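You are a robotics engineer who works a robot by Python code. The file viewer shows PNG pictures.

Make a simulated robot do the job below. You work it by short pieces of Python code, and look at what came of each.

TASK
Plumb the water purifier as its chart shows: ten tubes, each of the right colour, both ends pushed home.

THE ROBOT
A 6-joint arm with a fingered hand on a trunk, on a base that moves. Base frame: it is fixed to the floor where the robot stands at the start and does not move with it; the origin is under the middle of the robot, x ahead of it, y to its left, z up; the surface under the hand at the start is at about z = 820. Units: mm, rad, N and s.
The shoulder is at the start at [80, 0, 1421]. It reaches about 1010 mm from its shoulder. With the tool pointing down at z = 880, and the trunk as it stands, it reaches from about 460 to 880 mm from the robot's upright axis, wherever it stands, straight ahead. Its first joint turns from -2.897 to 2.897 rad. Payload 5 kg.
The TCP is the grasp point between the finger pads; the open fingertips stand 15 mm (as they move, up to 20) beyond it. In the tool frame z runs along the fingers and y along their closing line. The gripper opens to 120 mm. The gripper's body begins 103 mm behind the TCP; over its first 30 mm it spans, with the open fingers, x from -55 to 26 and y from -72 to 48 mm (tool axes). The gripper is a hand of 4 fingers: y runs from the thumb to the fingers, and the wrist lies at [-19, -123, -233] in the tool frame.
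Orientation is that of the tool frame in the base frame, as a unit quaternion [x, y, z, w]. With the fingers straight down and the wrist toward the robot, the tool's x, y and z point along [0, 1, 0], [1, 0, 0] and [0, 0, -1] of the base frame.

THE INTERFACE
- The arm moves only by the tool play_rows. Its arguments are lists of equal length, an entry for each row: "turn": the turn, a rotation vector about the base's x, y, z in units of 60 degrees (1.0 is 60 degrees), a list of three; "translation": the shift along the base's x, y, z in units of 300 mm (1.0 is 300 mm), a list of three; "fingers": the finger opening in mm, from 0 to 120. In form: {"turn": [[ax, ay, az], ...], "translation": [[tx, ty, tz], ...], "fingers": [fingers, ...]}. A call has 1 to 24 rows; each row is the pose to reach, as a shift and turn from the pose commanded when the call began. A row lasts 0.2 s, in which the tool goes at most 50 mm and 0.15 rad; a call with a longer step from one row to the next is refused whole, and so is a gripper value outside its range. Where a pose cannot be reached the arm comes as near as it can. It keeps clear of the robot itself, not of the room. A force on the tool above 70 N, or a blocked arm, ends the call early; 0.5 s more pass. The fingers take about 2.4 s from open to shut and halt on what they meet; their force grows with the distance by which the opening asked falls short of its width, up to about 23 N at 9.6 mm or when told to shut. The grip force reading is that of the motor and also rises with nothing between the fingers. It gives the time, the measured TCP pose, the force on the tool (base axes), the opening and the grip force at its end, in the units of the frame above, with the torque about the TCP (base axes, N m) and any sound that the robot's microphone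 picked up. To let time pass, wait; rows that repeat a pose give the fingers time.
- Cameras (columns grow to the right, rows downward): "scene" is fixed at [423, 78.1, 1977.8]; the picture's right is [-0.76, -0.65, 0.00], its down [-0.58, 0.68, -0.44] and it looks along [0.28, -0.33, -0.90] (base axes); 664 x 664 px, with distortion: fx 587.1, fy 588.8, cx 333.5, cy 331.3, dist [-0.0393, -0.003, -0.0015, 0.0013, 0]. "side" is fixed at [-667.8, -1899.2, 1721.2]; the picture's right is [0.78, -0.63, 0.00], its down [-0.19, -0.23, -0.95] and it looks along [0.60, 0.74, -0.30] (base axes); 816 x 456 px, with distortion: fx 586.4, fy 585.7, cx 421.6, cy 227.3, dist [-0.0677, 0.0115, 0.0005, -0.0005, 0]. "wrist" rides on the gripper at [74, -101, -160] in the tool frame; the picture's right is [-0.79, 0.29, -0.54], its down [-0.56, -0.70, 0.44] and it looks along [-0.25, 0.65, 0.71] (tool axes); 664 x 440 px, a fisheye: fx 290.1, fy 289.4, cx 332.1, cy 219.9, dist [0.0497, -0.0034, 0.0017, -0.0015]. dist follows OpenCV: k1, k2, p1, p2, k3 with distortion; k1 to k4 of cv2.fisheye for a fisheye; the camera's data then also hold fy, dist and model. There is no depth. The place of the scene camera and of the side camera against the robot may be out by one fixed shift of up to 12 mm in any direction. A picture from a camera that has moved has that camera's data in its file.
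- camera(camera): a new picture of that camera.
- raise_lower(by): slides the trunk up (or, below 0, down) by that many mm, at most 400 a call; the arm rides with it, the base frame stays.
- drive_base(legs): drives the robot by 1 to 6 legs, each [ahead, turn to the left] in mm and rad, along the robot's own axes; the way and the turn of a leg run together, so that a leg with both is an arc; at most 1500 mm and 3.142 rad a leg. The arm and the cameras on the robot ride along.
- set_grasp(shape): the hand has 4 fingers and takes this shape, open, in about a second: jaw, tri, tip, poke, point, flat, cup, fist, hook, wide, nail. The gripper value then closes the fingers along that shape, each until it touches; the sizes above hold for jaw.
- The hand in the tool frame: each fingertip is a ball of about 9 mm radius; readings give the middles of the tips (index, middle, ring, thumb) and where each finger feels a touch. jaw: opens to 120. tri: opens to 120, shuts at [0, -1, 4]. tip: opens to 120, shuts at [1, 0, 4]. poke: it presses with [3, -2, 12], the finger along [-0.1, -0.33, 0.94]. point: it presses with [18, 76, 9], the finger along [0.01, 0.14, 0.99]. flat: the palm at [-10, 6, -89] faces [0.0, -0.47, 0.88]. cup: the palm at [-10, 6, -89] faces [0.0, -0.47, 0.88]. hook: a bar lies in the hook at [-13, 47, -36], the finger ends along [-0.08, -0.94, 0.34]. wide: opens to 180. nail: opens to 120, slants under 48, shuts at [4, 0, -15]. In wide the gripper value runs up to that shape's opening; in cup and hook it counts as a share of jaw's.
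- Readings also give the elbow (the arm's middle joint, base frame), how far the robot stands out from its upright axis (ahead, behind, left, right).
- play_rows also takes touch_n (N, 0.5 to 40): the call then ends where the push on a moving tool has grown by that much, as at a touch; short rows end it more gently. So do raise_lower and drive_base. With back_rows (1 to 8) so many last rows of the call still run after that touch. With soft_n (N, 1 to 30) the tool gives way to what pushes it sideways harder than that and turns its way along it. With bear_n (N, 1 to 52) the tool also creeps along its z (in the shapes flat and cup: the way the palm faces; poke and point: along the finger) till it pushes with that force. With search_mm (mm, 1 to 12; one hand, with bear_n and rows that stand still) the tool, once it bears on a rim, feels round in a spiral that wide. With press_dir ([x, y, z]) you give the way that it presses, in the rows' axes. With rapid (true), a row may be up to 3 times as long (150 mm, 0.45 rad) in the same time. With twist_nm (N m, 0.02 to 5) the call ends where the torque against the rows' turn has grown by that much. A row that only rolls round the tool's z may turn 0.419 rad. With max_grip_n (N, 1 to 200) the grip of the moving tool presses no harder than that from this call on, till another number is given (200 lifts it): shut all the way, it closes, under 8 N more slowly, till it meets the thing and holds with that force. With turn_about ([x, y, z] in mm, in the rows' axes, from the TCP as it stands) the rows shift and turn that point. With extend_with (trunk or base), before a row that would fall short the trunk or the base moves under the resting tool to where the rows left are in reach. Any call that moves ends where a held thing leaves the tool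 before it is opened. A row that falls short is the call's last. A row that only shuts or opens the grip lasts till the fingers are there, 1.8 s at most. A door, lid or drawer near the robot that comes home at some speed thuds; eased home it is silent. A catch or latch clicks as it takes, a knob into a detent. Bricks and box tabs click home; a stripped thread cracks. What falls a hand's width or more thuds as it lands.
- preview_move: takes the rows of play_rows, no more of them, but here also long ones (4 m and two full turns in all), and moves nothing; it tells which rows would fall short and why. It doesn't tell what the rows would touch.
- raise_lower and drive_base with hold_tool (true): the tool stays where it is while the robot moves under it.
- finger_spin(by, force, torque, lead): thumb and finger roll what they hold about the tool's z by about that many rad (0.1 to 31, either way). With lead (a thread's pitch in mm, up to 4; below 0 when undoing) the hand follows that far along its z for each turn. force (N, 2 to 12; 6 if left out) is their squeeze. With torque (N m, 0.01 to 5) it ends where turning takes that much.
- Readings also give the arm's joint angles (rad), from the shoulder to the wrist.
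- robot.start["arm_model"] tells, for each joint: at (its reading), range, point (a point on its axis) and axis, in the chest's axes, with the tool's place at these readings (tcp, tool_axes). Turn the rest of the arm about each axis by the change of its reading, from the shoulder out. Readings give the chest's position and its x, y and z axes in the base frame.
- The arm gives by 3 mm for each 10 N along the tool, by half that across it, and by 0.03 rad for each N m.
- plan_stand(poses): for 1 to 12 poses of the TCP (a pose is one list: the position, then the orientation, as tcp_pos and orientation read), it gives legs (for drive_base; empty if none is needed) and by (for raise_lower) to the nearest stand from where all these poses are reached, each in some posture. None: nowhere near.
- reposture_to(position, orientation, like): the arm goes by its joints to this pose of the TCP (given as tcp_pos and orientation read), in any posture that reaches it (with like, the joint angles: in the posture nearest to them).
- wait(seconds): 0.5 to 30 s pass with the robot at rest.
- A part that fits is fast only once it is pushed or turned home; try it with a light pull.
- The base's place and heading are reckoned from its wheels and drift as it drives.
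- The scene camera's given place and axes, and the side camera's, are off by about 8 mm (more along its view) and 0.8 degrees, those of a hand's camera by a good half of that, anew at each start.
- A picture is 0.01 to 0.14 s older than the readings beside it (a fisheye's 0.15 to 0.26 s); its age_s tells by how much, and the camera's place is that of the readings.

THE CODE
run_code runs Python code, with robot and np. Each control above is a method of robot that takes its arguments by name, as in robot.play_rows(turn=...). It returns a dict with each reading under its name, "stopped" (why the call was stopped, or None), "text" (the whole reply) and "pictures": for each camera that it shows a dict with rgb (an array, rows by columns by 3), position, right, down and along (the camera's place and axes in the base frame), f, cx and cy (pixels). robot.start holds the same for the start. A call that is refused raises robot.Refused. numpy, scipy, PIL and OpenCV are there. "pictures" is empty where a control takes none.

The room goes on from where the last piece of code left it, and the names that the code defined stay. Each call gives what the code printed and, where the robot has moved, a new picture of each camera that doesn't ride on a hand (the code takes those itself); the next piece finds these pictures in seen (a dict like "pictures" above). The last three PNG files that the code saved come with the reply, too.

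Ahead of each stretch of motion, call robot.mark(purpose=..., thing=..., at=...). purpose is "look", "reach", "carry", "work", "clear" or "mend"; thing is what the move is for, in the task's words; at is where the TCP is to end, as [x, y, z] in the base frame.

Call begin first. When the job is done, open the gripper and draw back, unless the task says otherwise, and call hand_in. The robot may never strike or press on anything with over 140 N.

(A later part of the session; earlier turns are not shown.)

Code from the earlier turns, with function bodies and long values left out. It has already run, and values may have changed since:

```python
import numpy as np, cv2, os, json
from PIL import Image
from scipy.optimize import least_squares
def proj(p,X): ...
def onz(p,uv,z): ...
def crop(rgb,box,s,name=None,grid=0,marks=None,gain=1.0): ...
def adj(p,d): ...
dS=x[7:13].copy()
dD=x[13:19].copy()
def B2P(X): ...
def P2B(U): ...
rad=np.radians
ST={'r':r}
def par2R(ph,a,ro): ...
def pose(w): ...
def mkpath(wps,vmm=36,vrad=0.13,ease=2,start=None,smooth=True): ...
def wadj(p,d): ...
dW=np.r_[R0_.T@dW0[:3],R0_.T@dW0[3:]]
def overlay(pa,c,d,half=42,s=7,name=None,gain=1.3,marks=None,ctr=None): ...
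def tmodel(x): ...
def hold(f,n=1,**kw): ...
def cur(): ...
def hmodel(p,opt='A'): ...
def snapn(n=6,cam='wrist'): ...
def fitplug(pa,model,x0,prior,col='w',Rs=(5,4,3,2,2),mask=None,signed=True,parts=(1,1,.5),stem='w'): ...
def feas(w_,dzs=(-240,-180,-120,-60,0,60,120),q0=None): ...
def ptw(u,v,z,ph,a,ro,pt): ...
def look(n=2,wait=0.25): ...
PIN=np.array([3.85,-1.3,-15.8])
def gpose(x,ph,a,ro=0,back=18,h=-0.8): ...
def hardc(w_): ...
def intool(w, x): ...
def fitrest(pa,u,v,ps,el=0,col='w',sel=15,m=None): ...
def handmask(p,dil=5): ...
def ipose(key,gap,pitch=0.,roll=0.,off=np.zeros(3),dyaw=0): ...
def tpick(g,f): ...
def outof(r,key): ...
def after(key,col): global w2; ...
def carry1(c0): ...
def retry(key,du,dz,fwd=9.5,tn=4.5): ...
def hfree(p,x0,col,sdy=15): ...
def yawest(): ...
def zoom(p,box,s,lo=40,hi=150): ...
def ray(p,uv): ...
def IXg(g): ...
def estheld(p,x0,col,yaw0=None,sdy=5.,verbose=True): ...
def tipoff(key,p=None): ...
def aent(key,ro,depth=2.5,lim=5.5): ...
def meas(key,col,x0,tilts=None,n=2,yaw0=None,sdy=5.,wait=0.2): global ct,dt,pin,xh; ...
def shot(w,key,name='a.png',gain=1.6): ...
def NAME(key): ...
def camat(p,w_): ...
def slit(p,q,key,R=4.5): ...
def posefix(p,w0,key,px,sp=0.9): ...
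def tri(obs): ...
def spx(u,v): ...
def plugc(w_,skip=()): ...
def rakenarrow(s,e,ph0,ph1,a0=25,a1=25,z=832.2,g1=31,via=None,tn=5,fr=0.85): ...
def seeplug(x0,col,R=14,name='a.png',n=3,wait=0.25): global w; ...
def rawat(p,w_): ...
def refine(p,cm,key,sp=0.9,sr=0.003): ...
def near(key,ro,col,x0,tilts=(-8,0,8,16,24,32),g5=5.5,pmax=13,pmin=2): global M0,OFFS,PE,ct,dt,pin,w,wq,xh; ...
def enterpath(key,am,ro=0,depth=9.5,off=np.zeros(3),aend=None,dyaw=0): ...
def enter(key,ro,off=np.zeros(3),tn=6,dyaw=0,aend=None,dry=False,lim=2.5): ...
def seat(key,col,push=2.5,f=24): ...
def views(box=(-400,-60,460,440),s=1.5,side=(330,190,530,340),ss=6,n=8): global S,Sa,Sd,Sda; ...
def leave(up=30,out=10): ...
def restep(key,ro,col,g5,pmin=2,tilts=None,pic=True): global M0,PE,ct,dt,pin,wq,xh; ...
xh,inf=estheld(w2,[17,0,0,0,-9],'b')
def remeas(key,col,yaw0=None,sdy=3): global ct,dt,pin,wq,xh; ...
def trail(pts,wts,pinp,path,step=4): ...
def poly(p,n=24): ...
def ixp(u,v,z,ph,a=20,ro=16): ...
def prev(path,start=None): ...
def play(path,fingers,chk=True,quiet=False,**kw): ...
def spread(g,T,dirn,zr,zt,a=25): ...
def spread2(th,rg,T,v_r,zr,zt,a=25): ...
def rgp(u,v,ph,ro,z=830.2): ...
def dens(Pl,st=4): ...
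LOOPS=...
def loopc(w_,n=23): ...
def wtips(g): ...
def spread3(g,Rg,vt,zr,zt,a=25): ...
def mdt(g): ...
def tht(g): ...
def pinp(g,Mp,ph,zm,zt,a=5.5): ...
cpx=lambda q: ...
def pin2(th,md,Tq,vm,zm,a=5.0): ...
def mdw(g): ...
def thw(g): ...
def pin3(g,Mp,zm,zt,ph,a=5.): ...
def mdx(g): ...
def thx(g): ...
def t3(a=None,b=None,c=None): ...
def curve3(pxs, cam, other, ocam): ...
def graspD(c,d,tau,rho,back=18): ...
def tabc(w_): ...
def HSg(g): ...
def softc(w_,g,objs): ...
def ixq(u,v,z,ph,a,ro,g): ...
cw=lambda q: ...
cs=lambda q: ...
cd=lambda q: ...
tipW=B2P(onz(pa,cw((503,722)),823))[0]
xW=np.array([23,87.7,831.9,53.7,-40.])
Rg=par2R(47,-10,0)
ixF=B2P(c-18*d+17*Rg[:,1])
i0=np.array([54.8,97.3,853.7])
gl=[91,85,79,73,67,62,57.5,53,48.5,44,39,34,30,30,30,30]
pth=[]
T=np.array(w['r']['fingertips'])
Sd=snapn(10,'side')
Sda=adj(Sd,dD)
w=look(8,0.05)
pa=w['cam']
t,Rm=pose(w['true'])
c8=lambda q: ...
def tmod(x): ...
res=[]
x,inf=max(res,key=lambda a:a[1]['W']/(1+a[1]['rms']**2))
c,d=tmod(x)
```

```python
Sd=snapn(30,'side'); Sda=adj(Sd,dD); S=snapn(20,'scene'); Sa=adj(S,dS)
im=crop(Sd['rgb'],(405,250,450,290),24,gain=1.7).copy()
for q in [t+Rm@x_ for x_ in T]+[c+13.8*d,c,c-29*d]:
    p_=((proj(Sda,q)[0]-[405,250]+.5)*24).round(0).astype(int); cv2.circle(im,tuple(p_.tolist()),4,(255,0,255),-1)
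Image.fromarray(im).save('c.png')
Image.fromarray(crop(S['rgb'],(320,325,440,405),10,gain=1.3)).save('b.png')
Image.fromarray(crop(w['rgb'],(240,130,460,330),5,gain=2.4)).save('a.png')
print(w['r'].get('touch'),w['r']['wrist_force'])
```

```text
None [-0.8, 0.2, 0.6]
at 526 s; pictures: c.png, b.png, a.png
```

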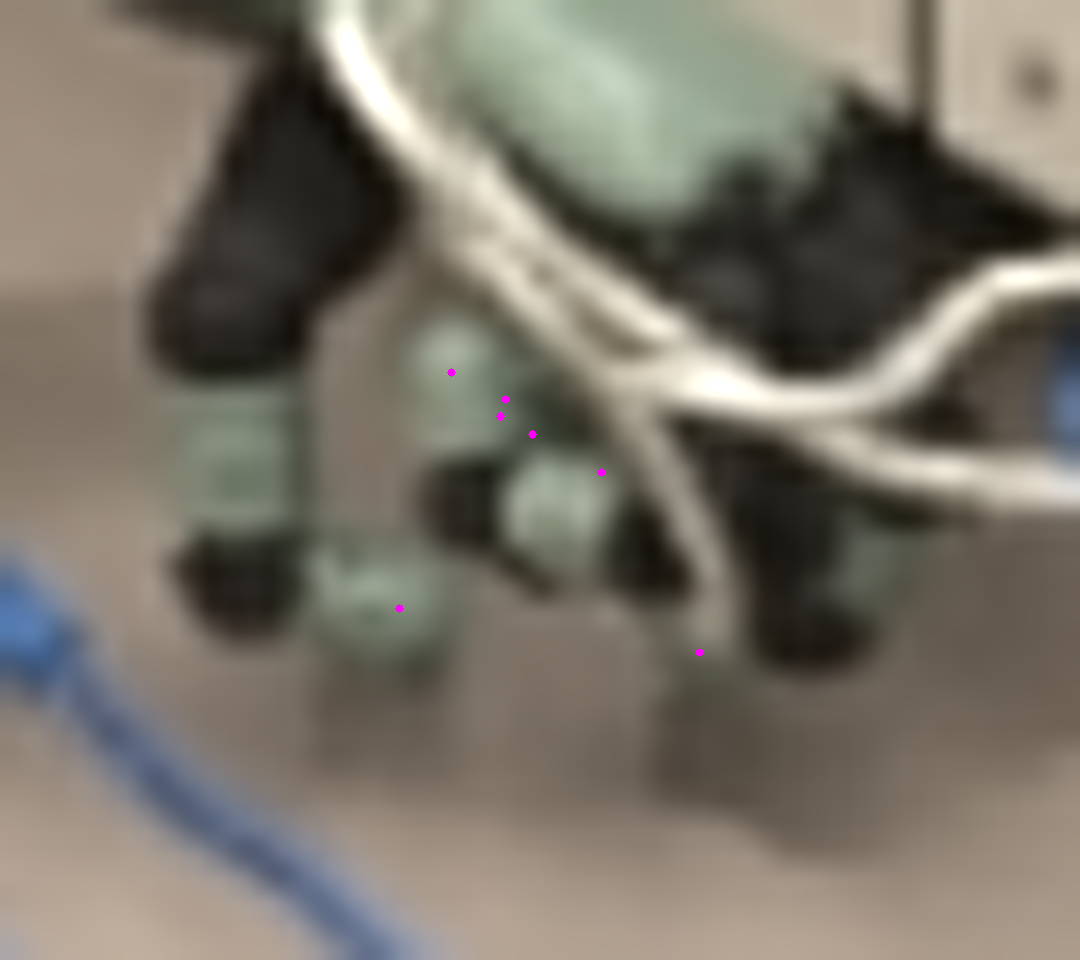

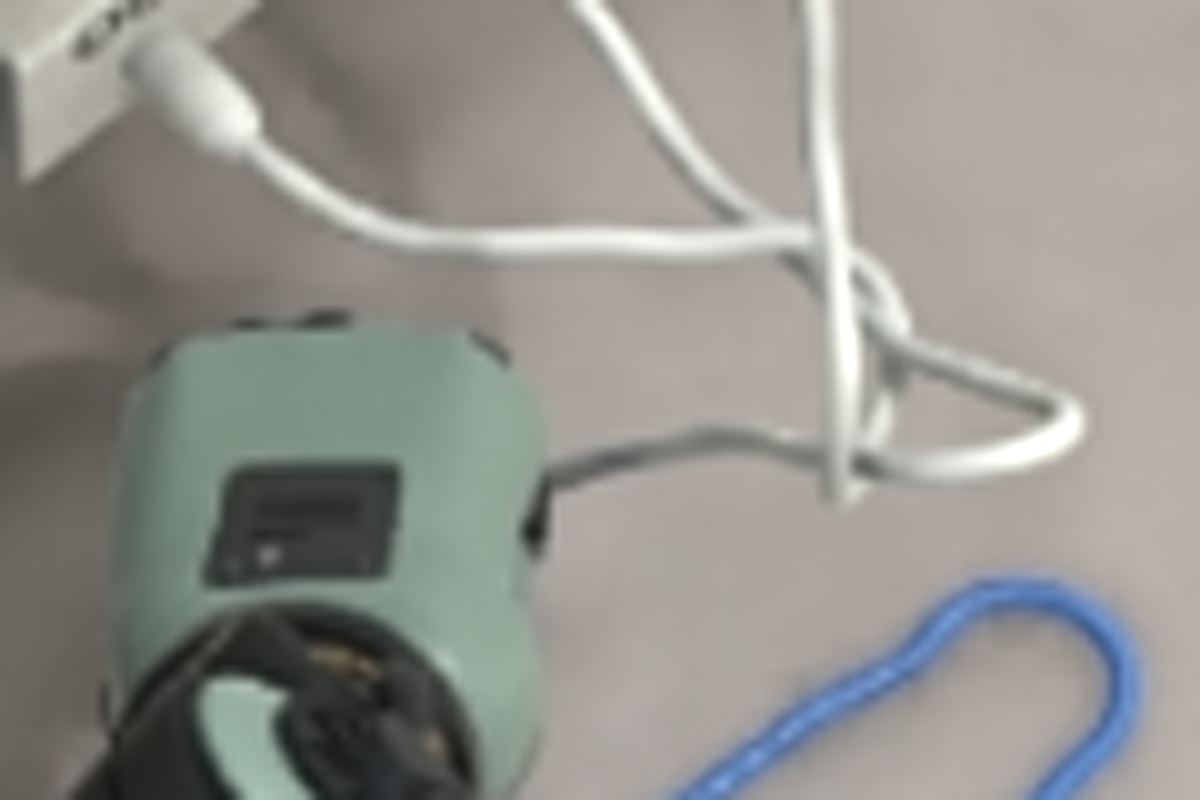

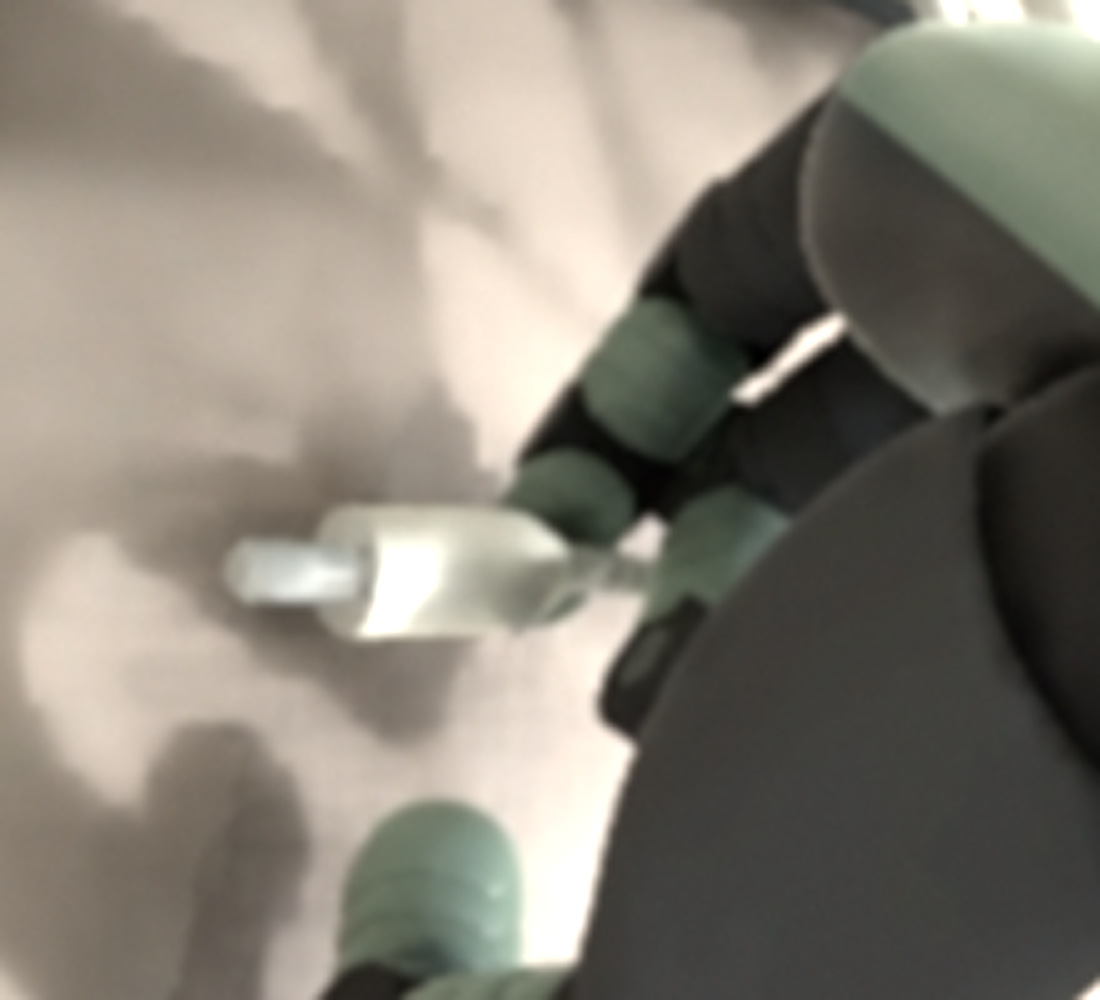

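```python
ST['cmd']=w['true'].copy()
i0=np.array([46.9,82.7,842.]); i1=np.array([22,98,845.]); gl=[35,40,45,50,54.5,59,63.5,68,68,68]; pth=[]
for i,g_ in enumerate(gl):
    k=min(1,(i+1)/9); pth.append(ixq(*(i0+(i1-i0)*k),46.5+13.5*k,-10+12*k,-0.7,g_))
i2=i1+[10,-17,0]
for k in (0.3,0.65,1): pth.append(ixq(*(i1+(i2-i1)*k),60,2,-0.7,68)); gl.append(68)
print([softc(x,f,dict(W1=LOOPS['W1'])) for x,f in list(zip(pth,gl))[::3]])
robot.mark(purpose='mend',thing='white tube from PUMP OUT: lay the free plug down',at=P2B(pth[-1][:3]).tolist())
r=play(pth,[float(x) for x in gl],chk=False)
w=look(5,0.4); pa=w['cam']; t,Rm=pose(w['true']); T=np.array(w['r']['fingertips']); print(T,[B2P(t+Rm@x).round(1) for x in T])
Image.fromarray(crop(w['rgb'],(230,170,410,330),6,gain=1.8)).save('a.png')
Sd=snapn(16,'side'); Sda=adj(Sd,dD); Image.fromarray(crop(Sd['rgb'],(400,225,480,292),14,gain=1.4)).save('c.png')
```

```text
['W1:28(10) tab 12 hard 63', 'W1:42(15) tab 13 hard 77', 'W1:48(15) tab 14 hard 91', 'W1:46(11) tab 14 hard 96', 'W1:39(15) tab 14 hard 82']
t529.5 at [ 11.6 118.2 846.2  60.3   2.2  -0.3] F [-0.   0.5  0.6] gap 69.1 grip 0.1 tips [-0.1, 42.9, 1.0] [-1.8, -44.8, 0.1] {'stops so far': '1, the hardest at 90 N'}
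true [ 10.9 118.3 845.5  60.3   2.3  -0.4] cmd [ 11.  118.5 846.3  60.    2.   -0.7] holes 2
[[ -0.1  42.9   1. ]
 [-12.4  -3.9 -54.5]
 [-33.   -7.9 -65.7]
 [ -1.8 -44.8   0.1]] [array([ 32.2,  81. , 844.7]), array([ 21.5, 129.2, 899.4]), array([ 37.8, 143.2, 909.7]), array([ -9.7, 158.1, 845. ])]
at 530 s; pictures: scene, side, a.png, c.png
```

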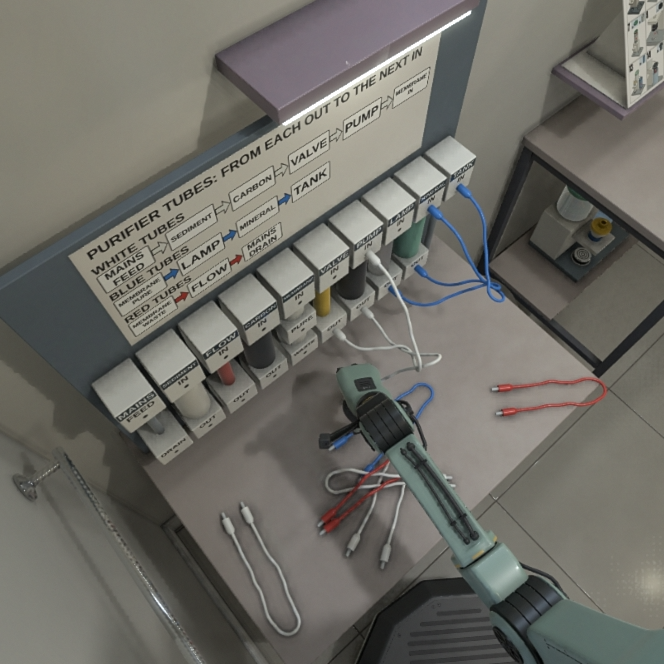

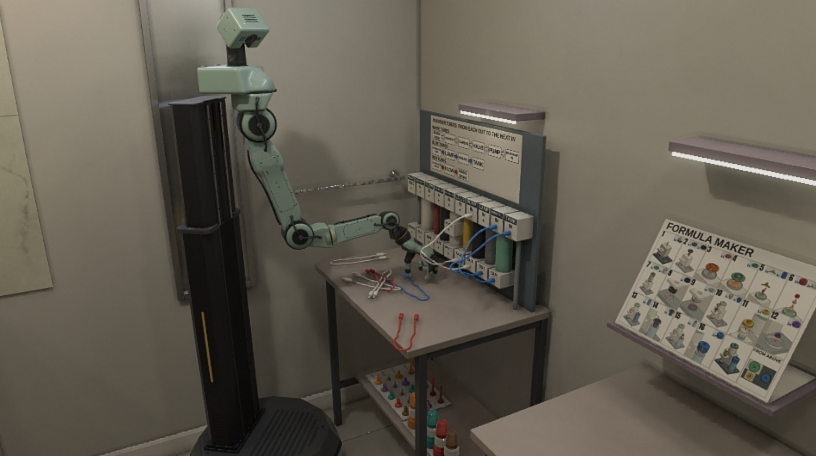

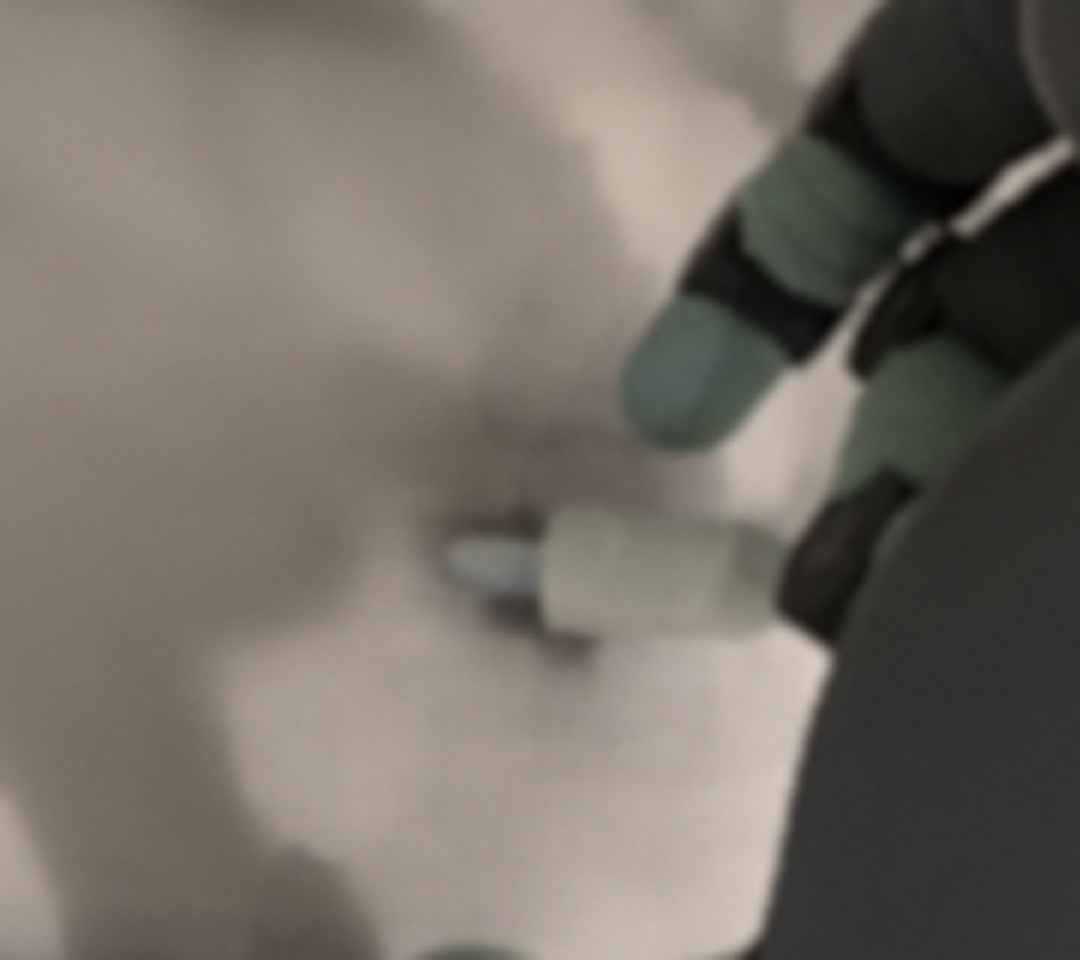

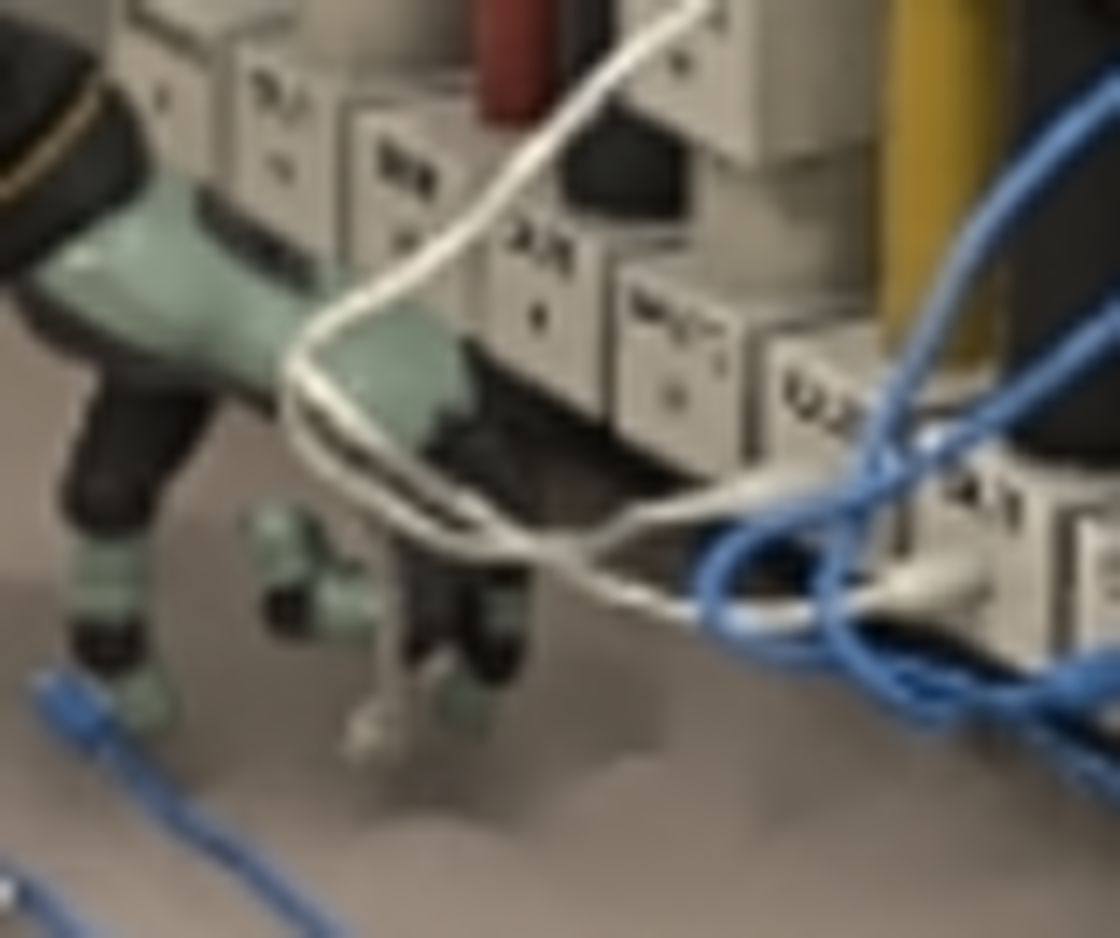

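```python
c6=lambda q:(np.array(q,float)+.5)/6-.5+[230,170]
tp_=B2P(onz(pa,c6((455,562)),823))[0]; print(tp_.round(1))
cone=tri([(pa,c6((785,578))),(Sda,cd((380,712)))]); print(cone.round(1),np.linalg.norm(cone-tp_))
ps=np.degrees(np.arctan2(cone[0]-tp_[0],cone[1]-tp_[1])); el=-np.degrees(np.arcsin((cone[2]-tp_[2])/np.linalg.norm(cone-tp_))); sh_=tp_+(cone-tp_)*13.8/np.linalg.norm(cone-tp_); print(ps,el)
for e0 in (el-8,el,el+8):
    x,inf=fitrest(pa,sh_[0],sh_[1],ps,e0,col='w',sel=10,m=handmask(w,3)); print(x.round(1),inf['rms'],inf['W'],inf['sd'].round(1))
x,inf=fitrest(pa,sh_[0],sh_[1],ps,el,col='w',sel=5,m=handmask(w,3)); print(x.round(1),intool(w,x))
overlay(pa,*tmodel(x),name='a.png',half=45,s=9,gain=1.8);
```

```text
[  8.   96.9 823. ]
[ 37.3 108.  849.3] 40.922495250821626
69.34620311479523 -40.04099215763615
[ 17.5 100.2 830.9  66.7 -41.8] 0.75 30.0 [0.4 0.4 3.4 3.2 0.3]
[ 17.6 100.2 830.5  67.7 -39.4] 0.76 31.0 [0.4 0.4 3.2 3.4 0.3]
[ 17.7 100.2 830.1  68.8 -36.5] 0.77 31.0 [0.4 0.4 3.2 3.7 0.3]
[ 17.6 100.2 830.6  67.6 -39.7] [17.7 22.  23.8 42.2 -5.8]
at 530 s; pictures: a.png
```

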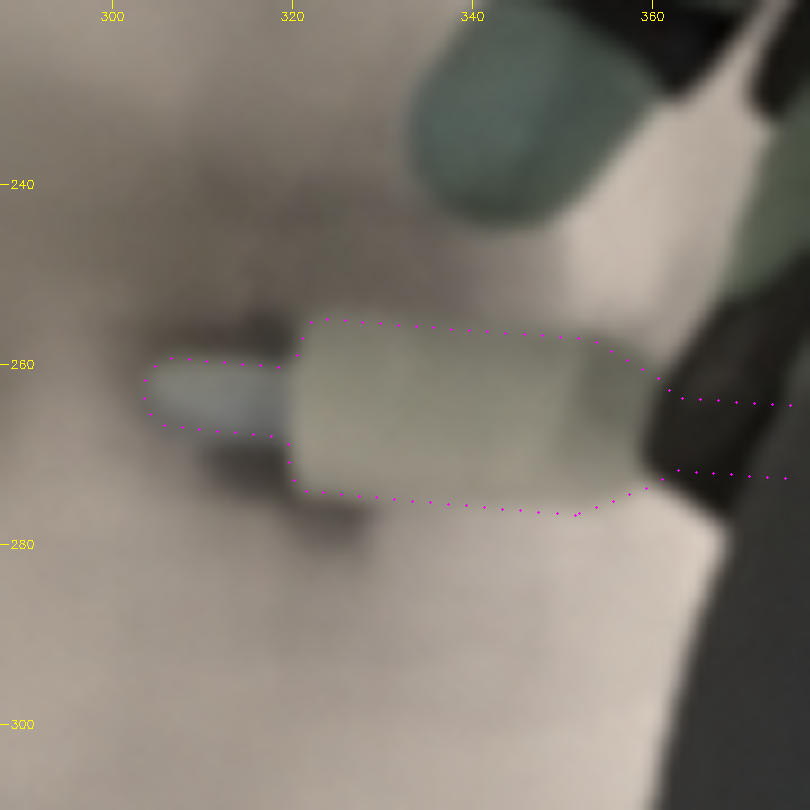

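```python
ST['cmd']=w['true'].copy(); xW=x.copy()
g=gpose(xW,60,-14); print(feas(g,(47,)),softc(g,30,dict(W1=LOOPS['W1'])))
Rg=par2R(*g[3:]); c0=cur()
gl=[62,55,48,42,36,32,32,32]; pth=[]
for i,g_ in enumerate(gl):
    k=min(1,(i+1)/4); b=c0+(g-c0)*k; dz=[20,17,12,7,3,1,0,0][i]; pth.append(np.r_[b[:2],g[2]+dz,b[3:]])
robot.mark(purpose='reach',thing='white tube from PUMP OUT: free plug',at=P2B(g[:3]).tolist())
r=play(pth,[float(x) for x in gl],chk=False)
w=look(5,0.3); pa=w['cam']
x,inf=fitrest(pa,xW[0],xW[1],xW[3],xW[4],col='w',sel=6,m=handmask(w,3)); print(x.round(1),inf['rms'],inf['W'],intool(w,x))
overlay(pa,*tmodel(x),name='a.png',half=55,s=8,gain=1.8)
Sd=snapn(16,'side'); Sda=adj(Sd,dD); Image.fromarray(crop(Sd['rgb'],(405,250,450,290),22,gain=1.6)).save('c.png')
```

```text
g [ 38.  108.4 827.1  60.  -14.    0. ] in-hand tilt 25.9 yaw -5.8
 47:m0.87j4c48q7=0.5 W1:21(11) tab 11 hard 59
t531.6 at [ 39.8 109.6 828.3  60.3 -14.   -0.1] F [-0.4 -0.   0.2] gap 32.9 grip 0.0 tips [3.0, 25.3, -15.0] [3.5, -26.1, -17.2] {'stops so far': '1, the hardest at 90 N'}
true [ 39.  108.7 828.1  60.4 -13.9  -0.4] cmd [ 38.  108.4 827.1  60.  -14.    0. ] holes 2
[ 18.4 100.7 830.7  64.7 -40. ] 0.91 67.0 [18.6 -0.8 -0.2 26.1 -3.5]
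at 532 s; pictures: scene, side, a.png, c.png
```

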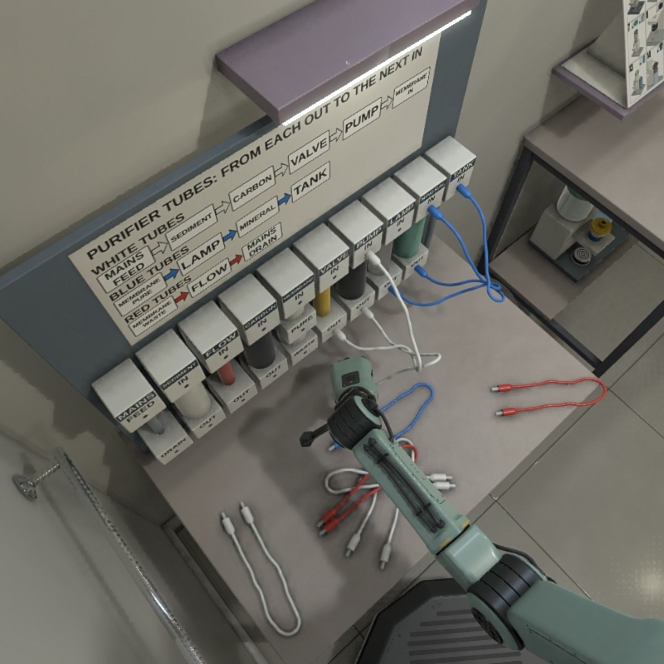

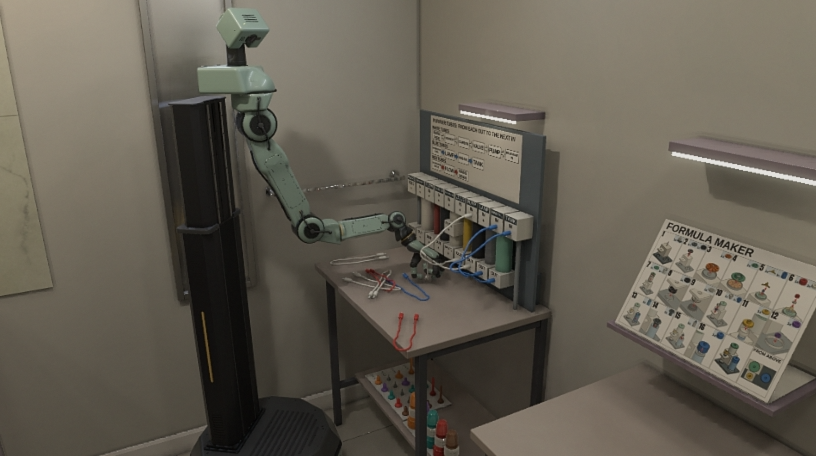

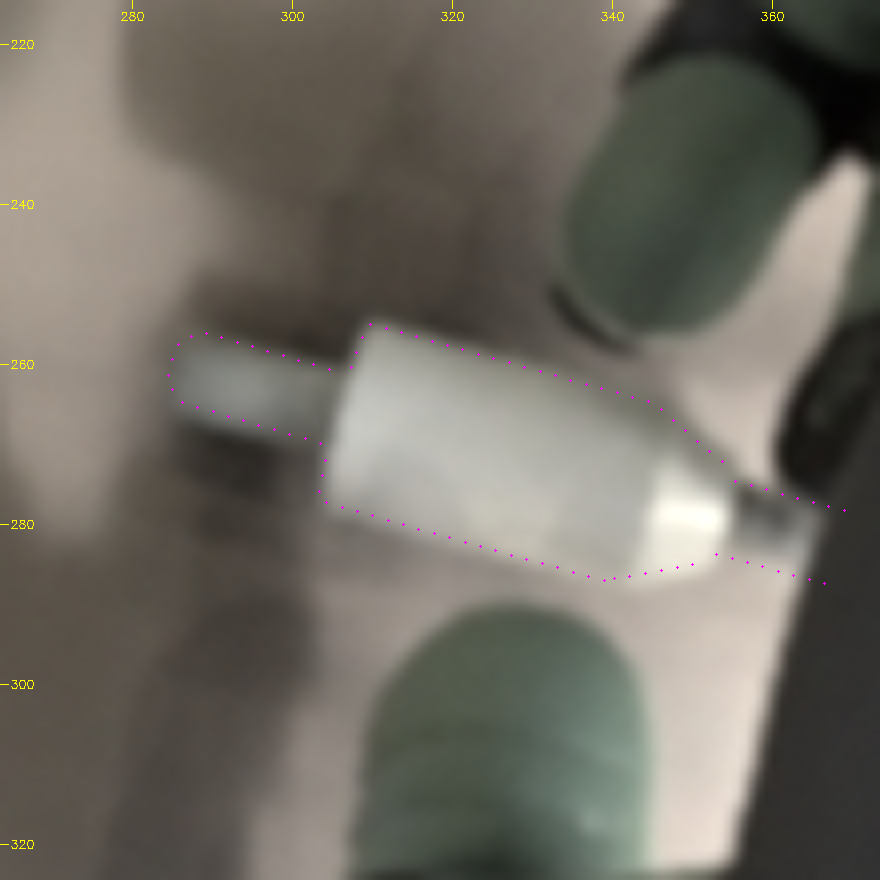

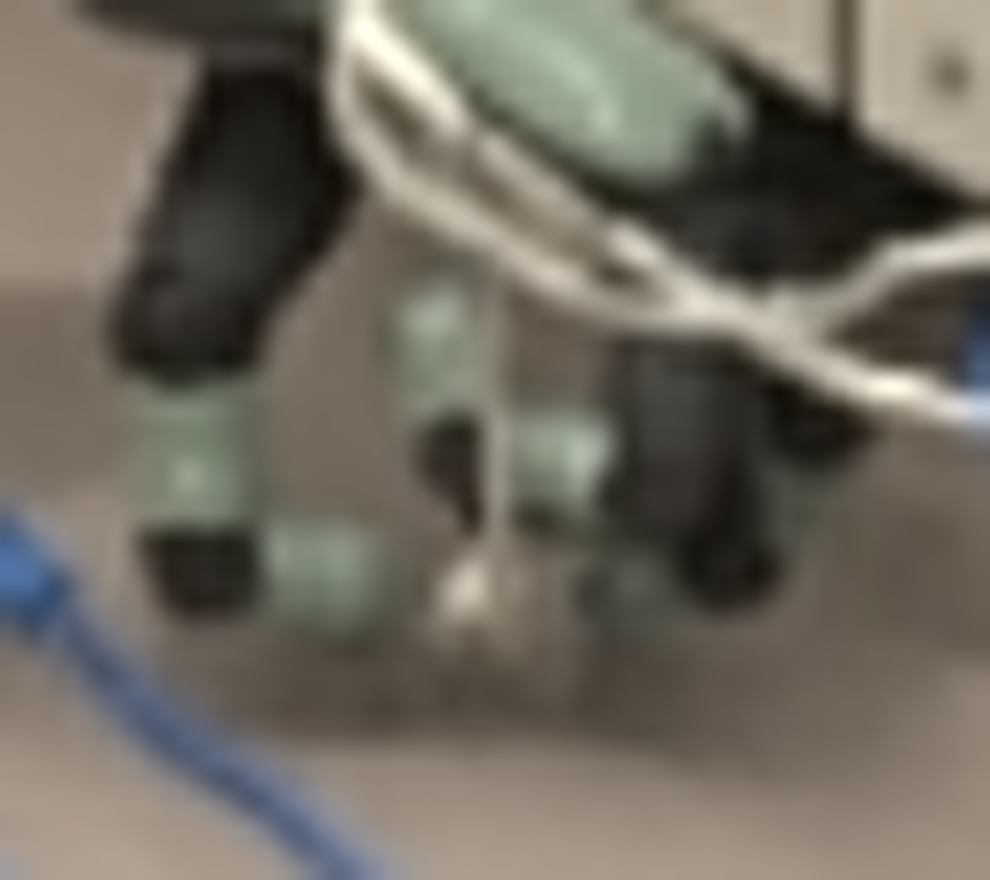

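```python
ST['cmd']=w['true'].copy()
g=gpose(x,59.5,-14,back=17.3,h=-0.8)
r=play([g],26,chk=False); r=hold(0,1,max_grip_n=200)
w=meas('MEM_T','g',np.array([17.3,-2.5,0,26,-6.]))
pa=wadj(w,dW); overlay(pa,*hmodel(w)(xh),name='a.png',half=55,s=8,gain=1.8); print(w['r'].get('touch'))
```

```text
g [ 38.  109.4 826.8  59.5 -14.    0. ] in-hand tilt 26.1 yaw -4.0
t532.3 at [ 37.9 110.  826.6  59.2 -14.3   0.4] F [0.  0.3 0.6] gap 28.6 grip 4.9 tips [4.3, 21.9, -15.9] [2.5, -23.1, -16.6] {'stops so far': '1, the hardest at 90 N'}
t533.6 at [ 37.8 109.9 826.6  59.2 -14.3   0.4] F [0.6 0.4 0.1] mean [-0.1  0.1  0.1] gap 10.4 grip 23.3 tips [4.6, 10.5, -16.6] [3.4, -17.2, -18.0] touch [[4.5, 4.7, -15.2], None, None, [4.1, -10.2, -16.9]] {'stops so far': '1, the hardest at 90 N'}
true [ 38.4 109.5 827.   59.3 -14.4   0.2] cmd [ 38.  109.4 826.8  59.5 -14.    0. ] holes 2
held [18.1  0.7  0.2 24.3 -8.9] yaws [np.float64(-10.2), np.float64(-8.3), np.float64(-8.3)] 1.02 38.0 tl 2.5 gap 10.4 grip 23.3
[[4.5, 4.7, -15.2], None, None, [4.1, -10.2, -16.9]]
at 534 s; pictures: scene, side, a.png
```

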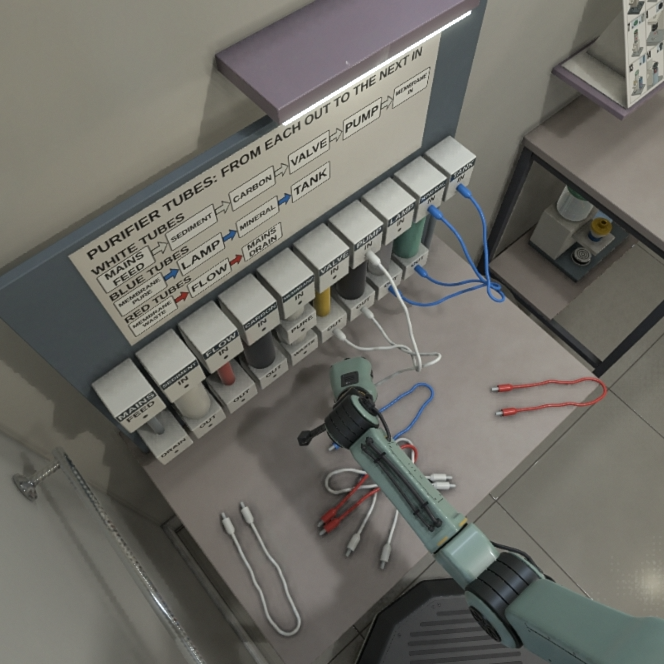

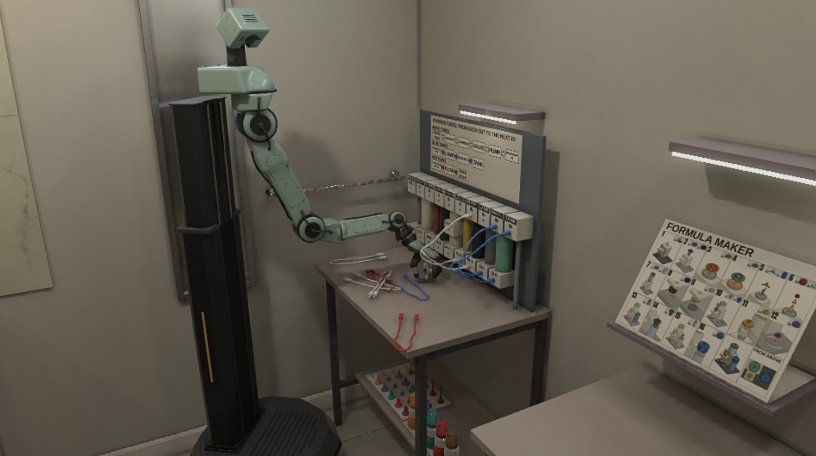

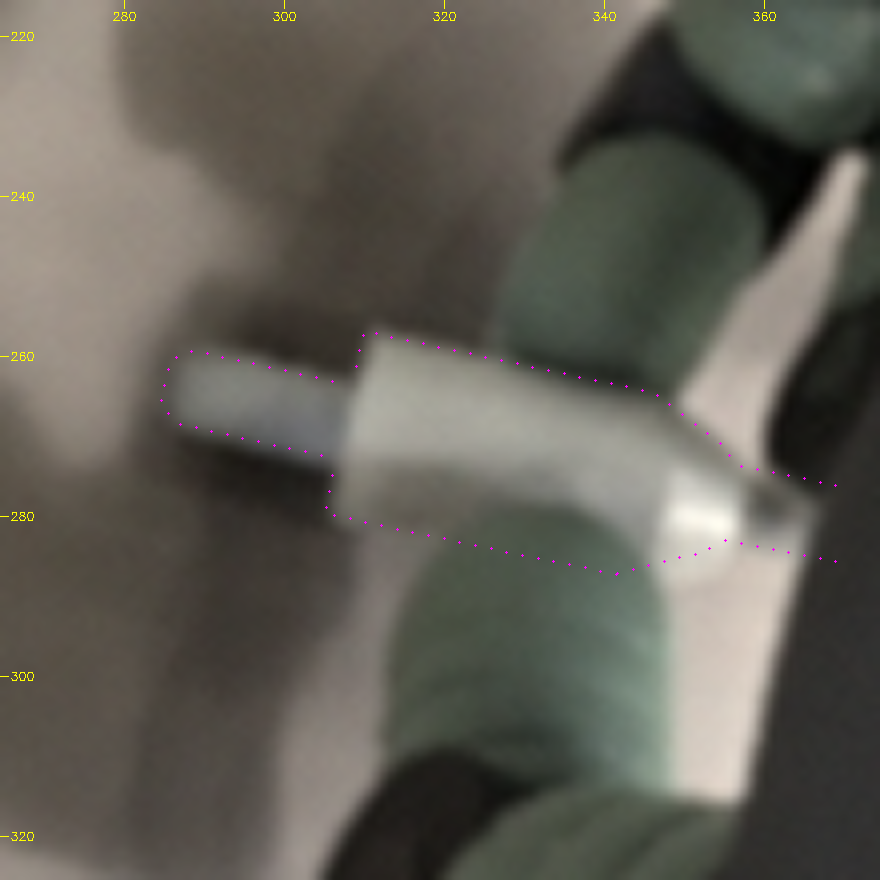

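```python
ST['cmd']=w['true'].copy(); key='MEM_T'; RO=0; col='g'
def carryp(u,v,z,psi,pitch,ro=0): return ptw(u,v,z,psi-7,xh[3]+pitch,ro,PIN)
E_=ipose(key,32,10,RO); print(E_.round(1))
wp=[carryp(15,105,872,66,-32),carryp(-30,100,925,58,-12),carryp(-40,92,1010,42,10),carryp(-12,78,1085,12,18),E_]
pth=mkpath(wp,vmm=26,vrad=0.11,ease=2); print(len(pth),min(hardc(x) for x in pth),[softc(x,10,dict(W1=LOOPS['W1'])) for x in pth[::4]])
robot.mark(purpose='carry',thing=NAME(key),at=P2B(E_[:3]).tolist())
r=play(pth,0)
x0=xh.copy(); w=meas(key,col,x0,tilts=(-8,0,8,16,24,32)); print(list(w['holes']),tipoff(key,w['true'])); shot(w,key)
views(box=(-380,-60,460,430),s=1.3,side=(380,170,500,300),ss=7)
```

```text
[   6.3   50.  1088.1   -9.    34.2    1.5]
18 59.86730488613465 ['W1:25(11) tab 18 hard 60', 'W1:54(20) tab 86 hard 72', 'W1:70(11) tab 160 hard 93', 'W1:90(15) tab 224 hard 107', 'W1:83(15) tab 268 hard 90']
rows 18 ik True margin (0.29, 4, 17) hard (59.9, 9, 'front', 0) fingers (19.7, 16, 'table', 0) dq 0.13 q_end [ 0.02  0.44  1.72 -0.76 -1.72  1.76]
t537.8 at [   5.5   47.5 1088.7   -9.    34.2    1.9] F [-0.3  0.1 -0.1] gap 7.3 grip 22.9 tips [5.0, 11.3, -14.8] [2.2, -15.9, -16.8] touch [[4.0, 5.2, -15.0], None, None, [2.6, -9.2, -15.3]] {'stops so far': '1, the hardest at 90 N'}
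true [   5.1   48.7 1088.3   -9.    34.1    1.8] cmd [   6.3   50.  1088.1   -9.    34.2    1.5] holes 5
held [17.1  0.3  0.8 21.5 -8.6] yaws [np.float64(-8.6), np.float64(-8.6), np.float64(-8.6)] 0.59 29.0 tl 5.9 gap 7.3 grip 22.9
['CARB_T', 'MEM_T', 'VALVE_T', 'LAMP_T', 'MEM_M'] (array([-0.4, 31.5, -0.5]), np.float64(0.4), np.float64(12.6))
at 542 s; pictures: scene, side, a.png, b.png, c.png
```

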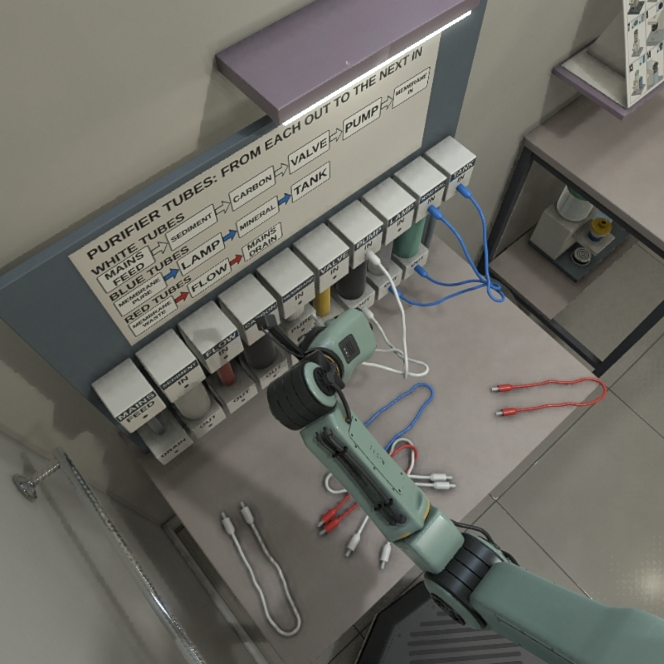

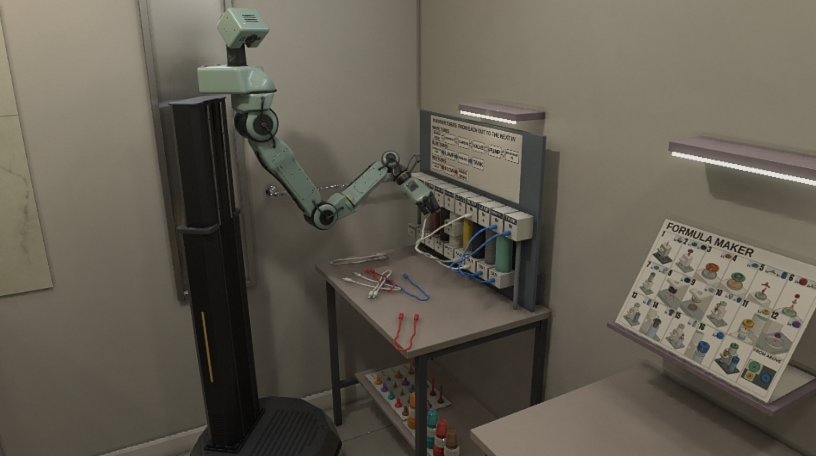

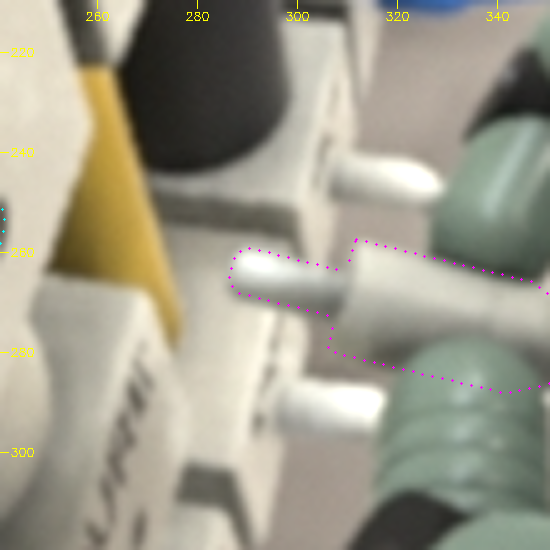

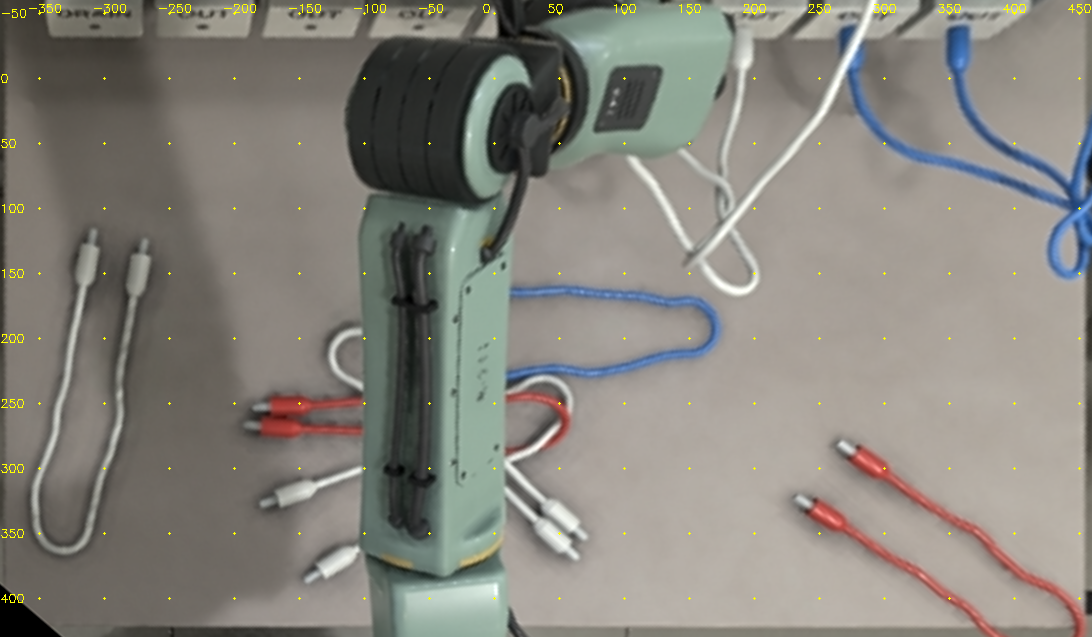

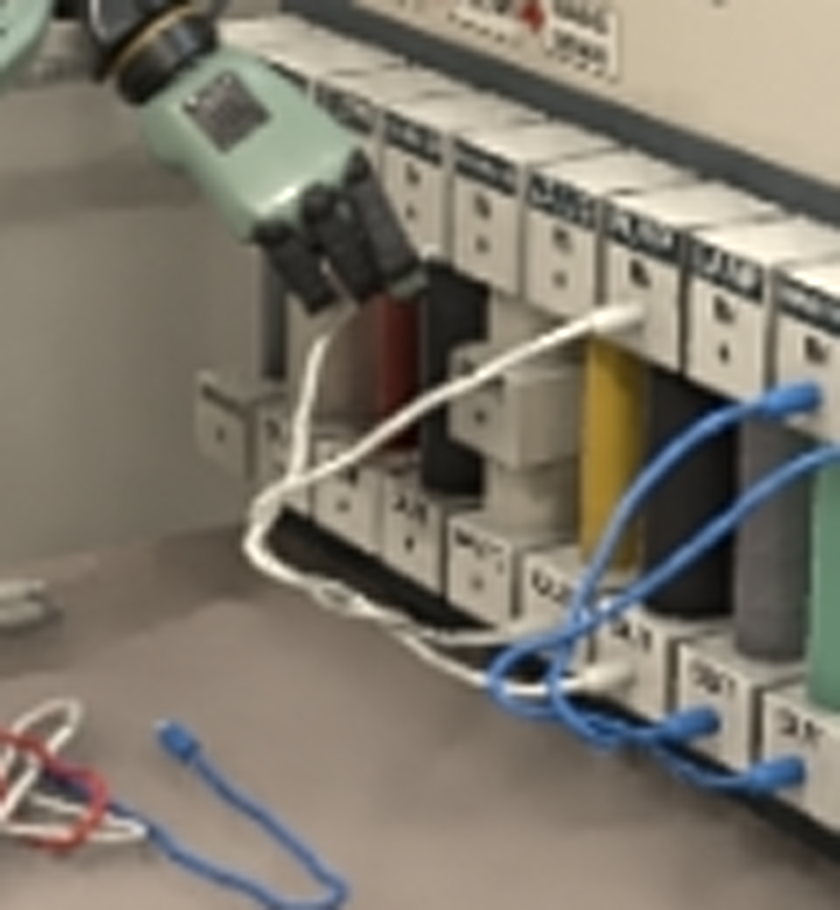

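```python
near(key,RO,col,xh.copy(),tilts=None,g5=8)
```

```text
true [   5.1   48.7 1088.3   -9.    34.1    1.7] cmd [   6.3   50.  1088.1   -9.    34.2    1.5] holes 5
held [18.6  0.2  1.7 12.1 -8.2] yaws [np.float64(-8.2), np.float64(-8.2), np.float64(-8.2)] 0.58 29.0 tl 5.9 gap 7.3 grip 22.9
tip (array([-0.3, 31. ,  4. ]), np.float64(0.6), np.float64(21.4))
t544.7 at [   6.6   33.7 1093.8   -8.4   14.1    0.5] F [ 0.3  0.8 -0.2] gap 6.1 grip 22.8 tips [7.5, 10.5, -14.5] [1.9, -15.3, -16.9] touch [[3.8, 5.0, -10.5], None, None, [4.3, -8.7, -13.5]] {'stops so far': '1, the hardest at 90 N'}
held [16.8  0.3  2.4 10.3 -8.4] yaws [np.float64(-8.4), np.float64(-8.4), np.float64(-8.4)] 0.48 30.0 tl 12.2 gap 6.1 grip 22.8
refined [   6.1   33.9 1093.8   -8.4   14.1    0.4] chain [   5.3   32.9 1094.1   -8.3   14.1    0.3] holes []
tip (array([ 0.9,  9.7, -0.1]), np.float64(-0.2), np.float64(3.9)) entry pitch 2
at 545 s; pictures: scene, side, a.png
```

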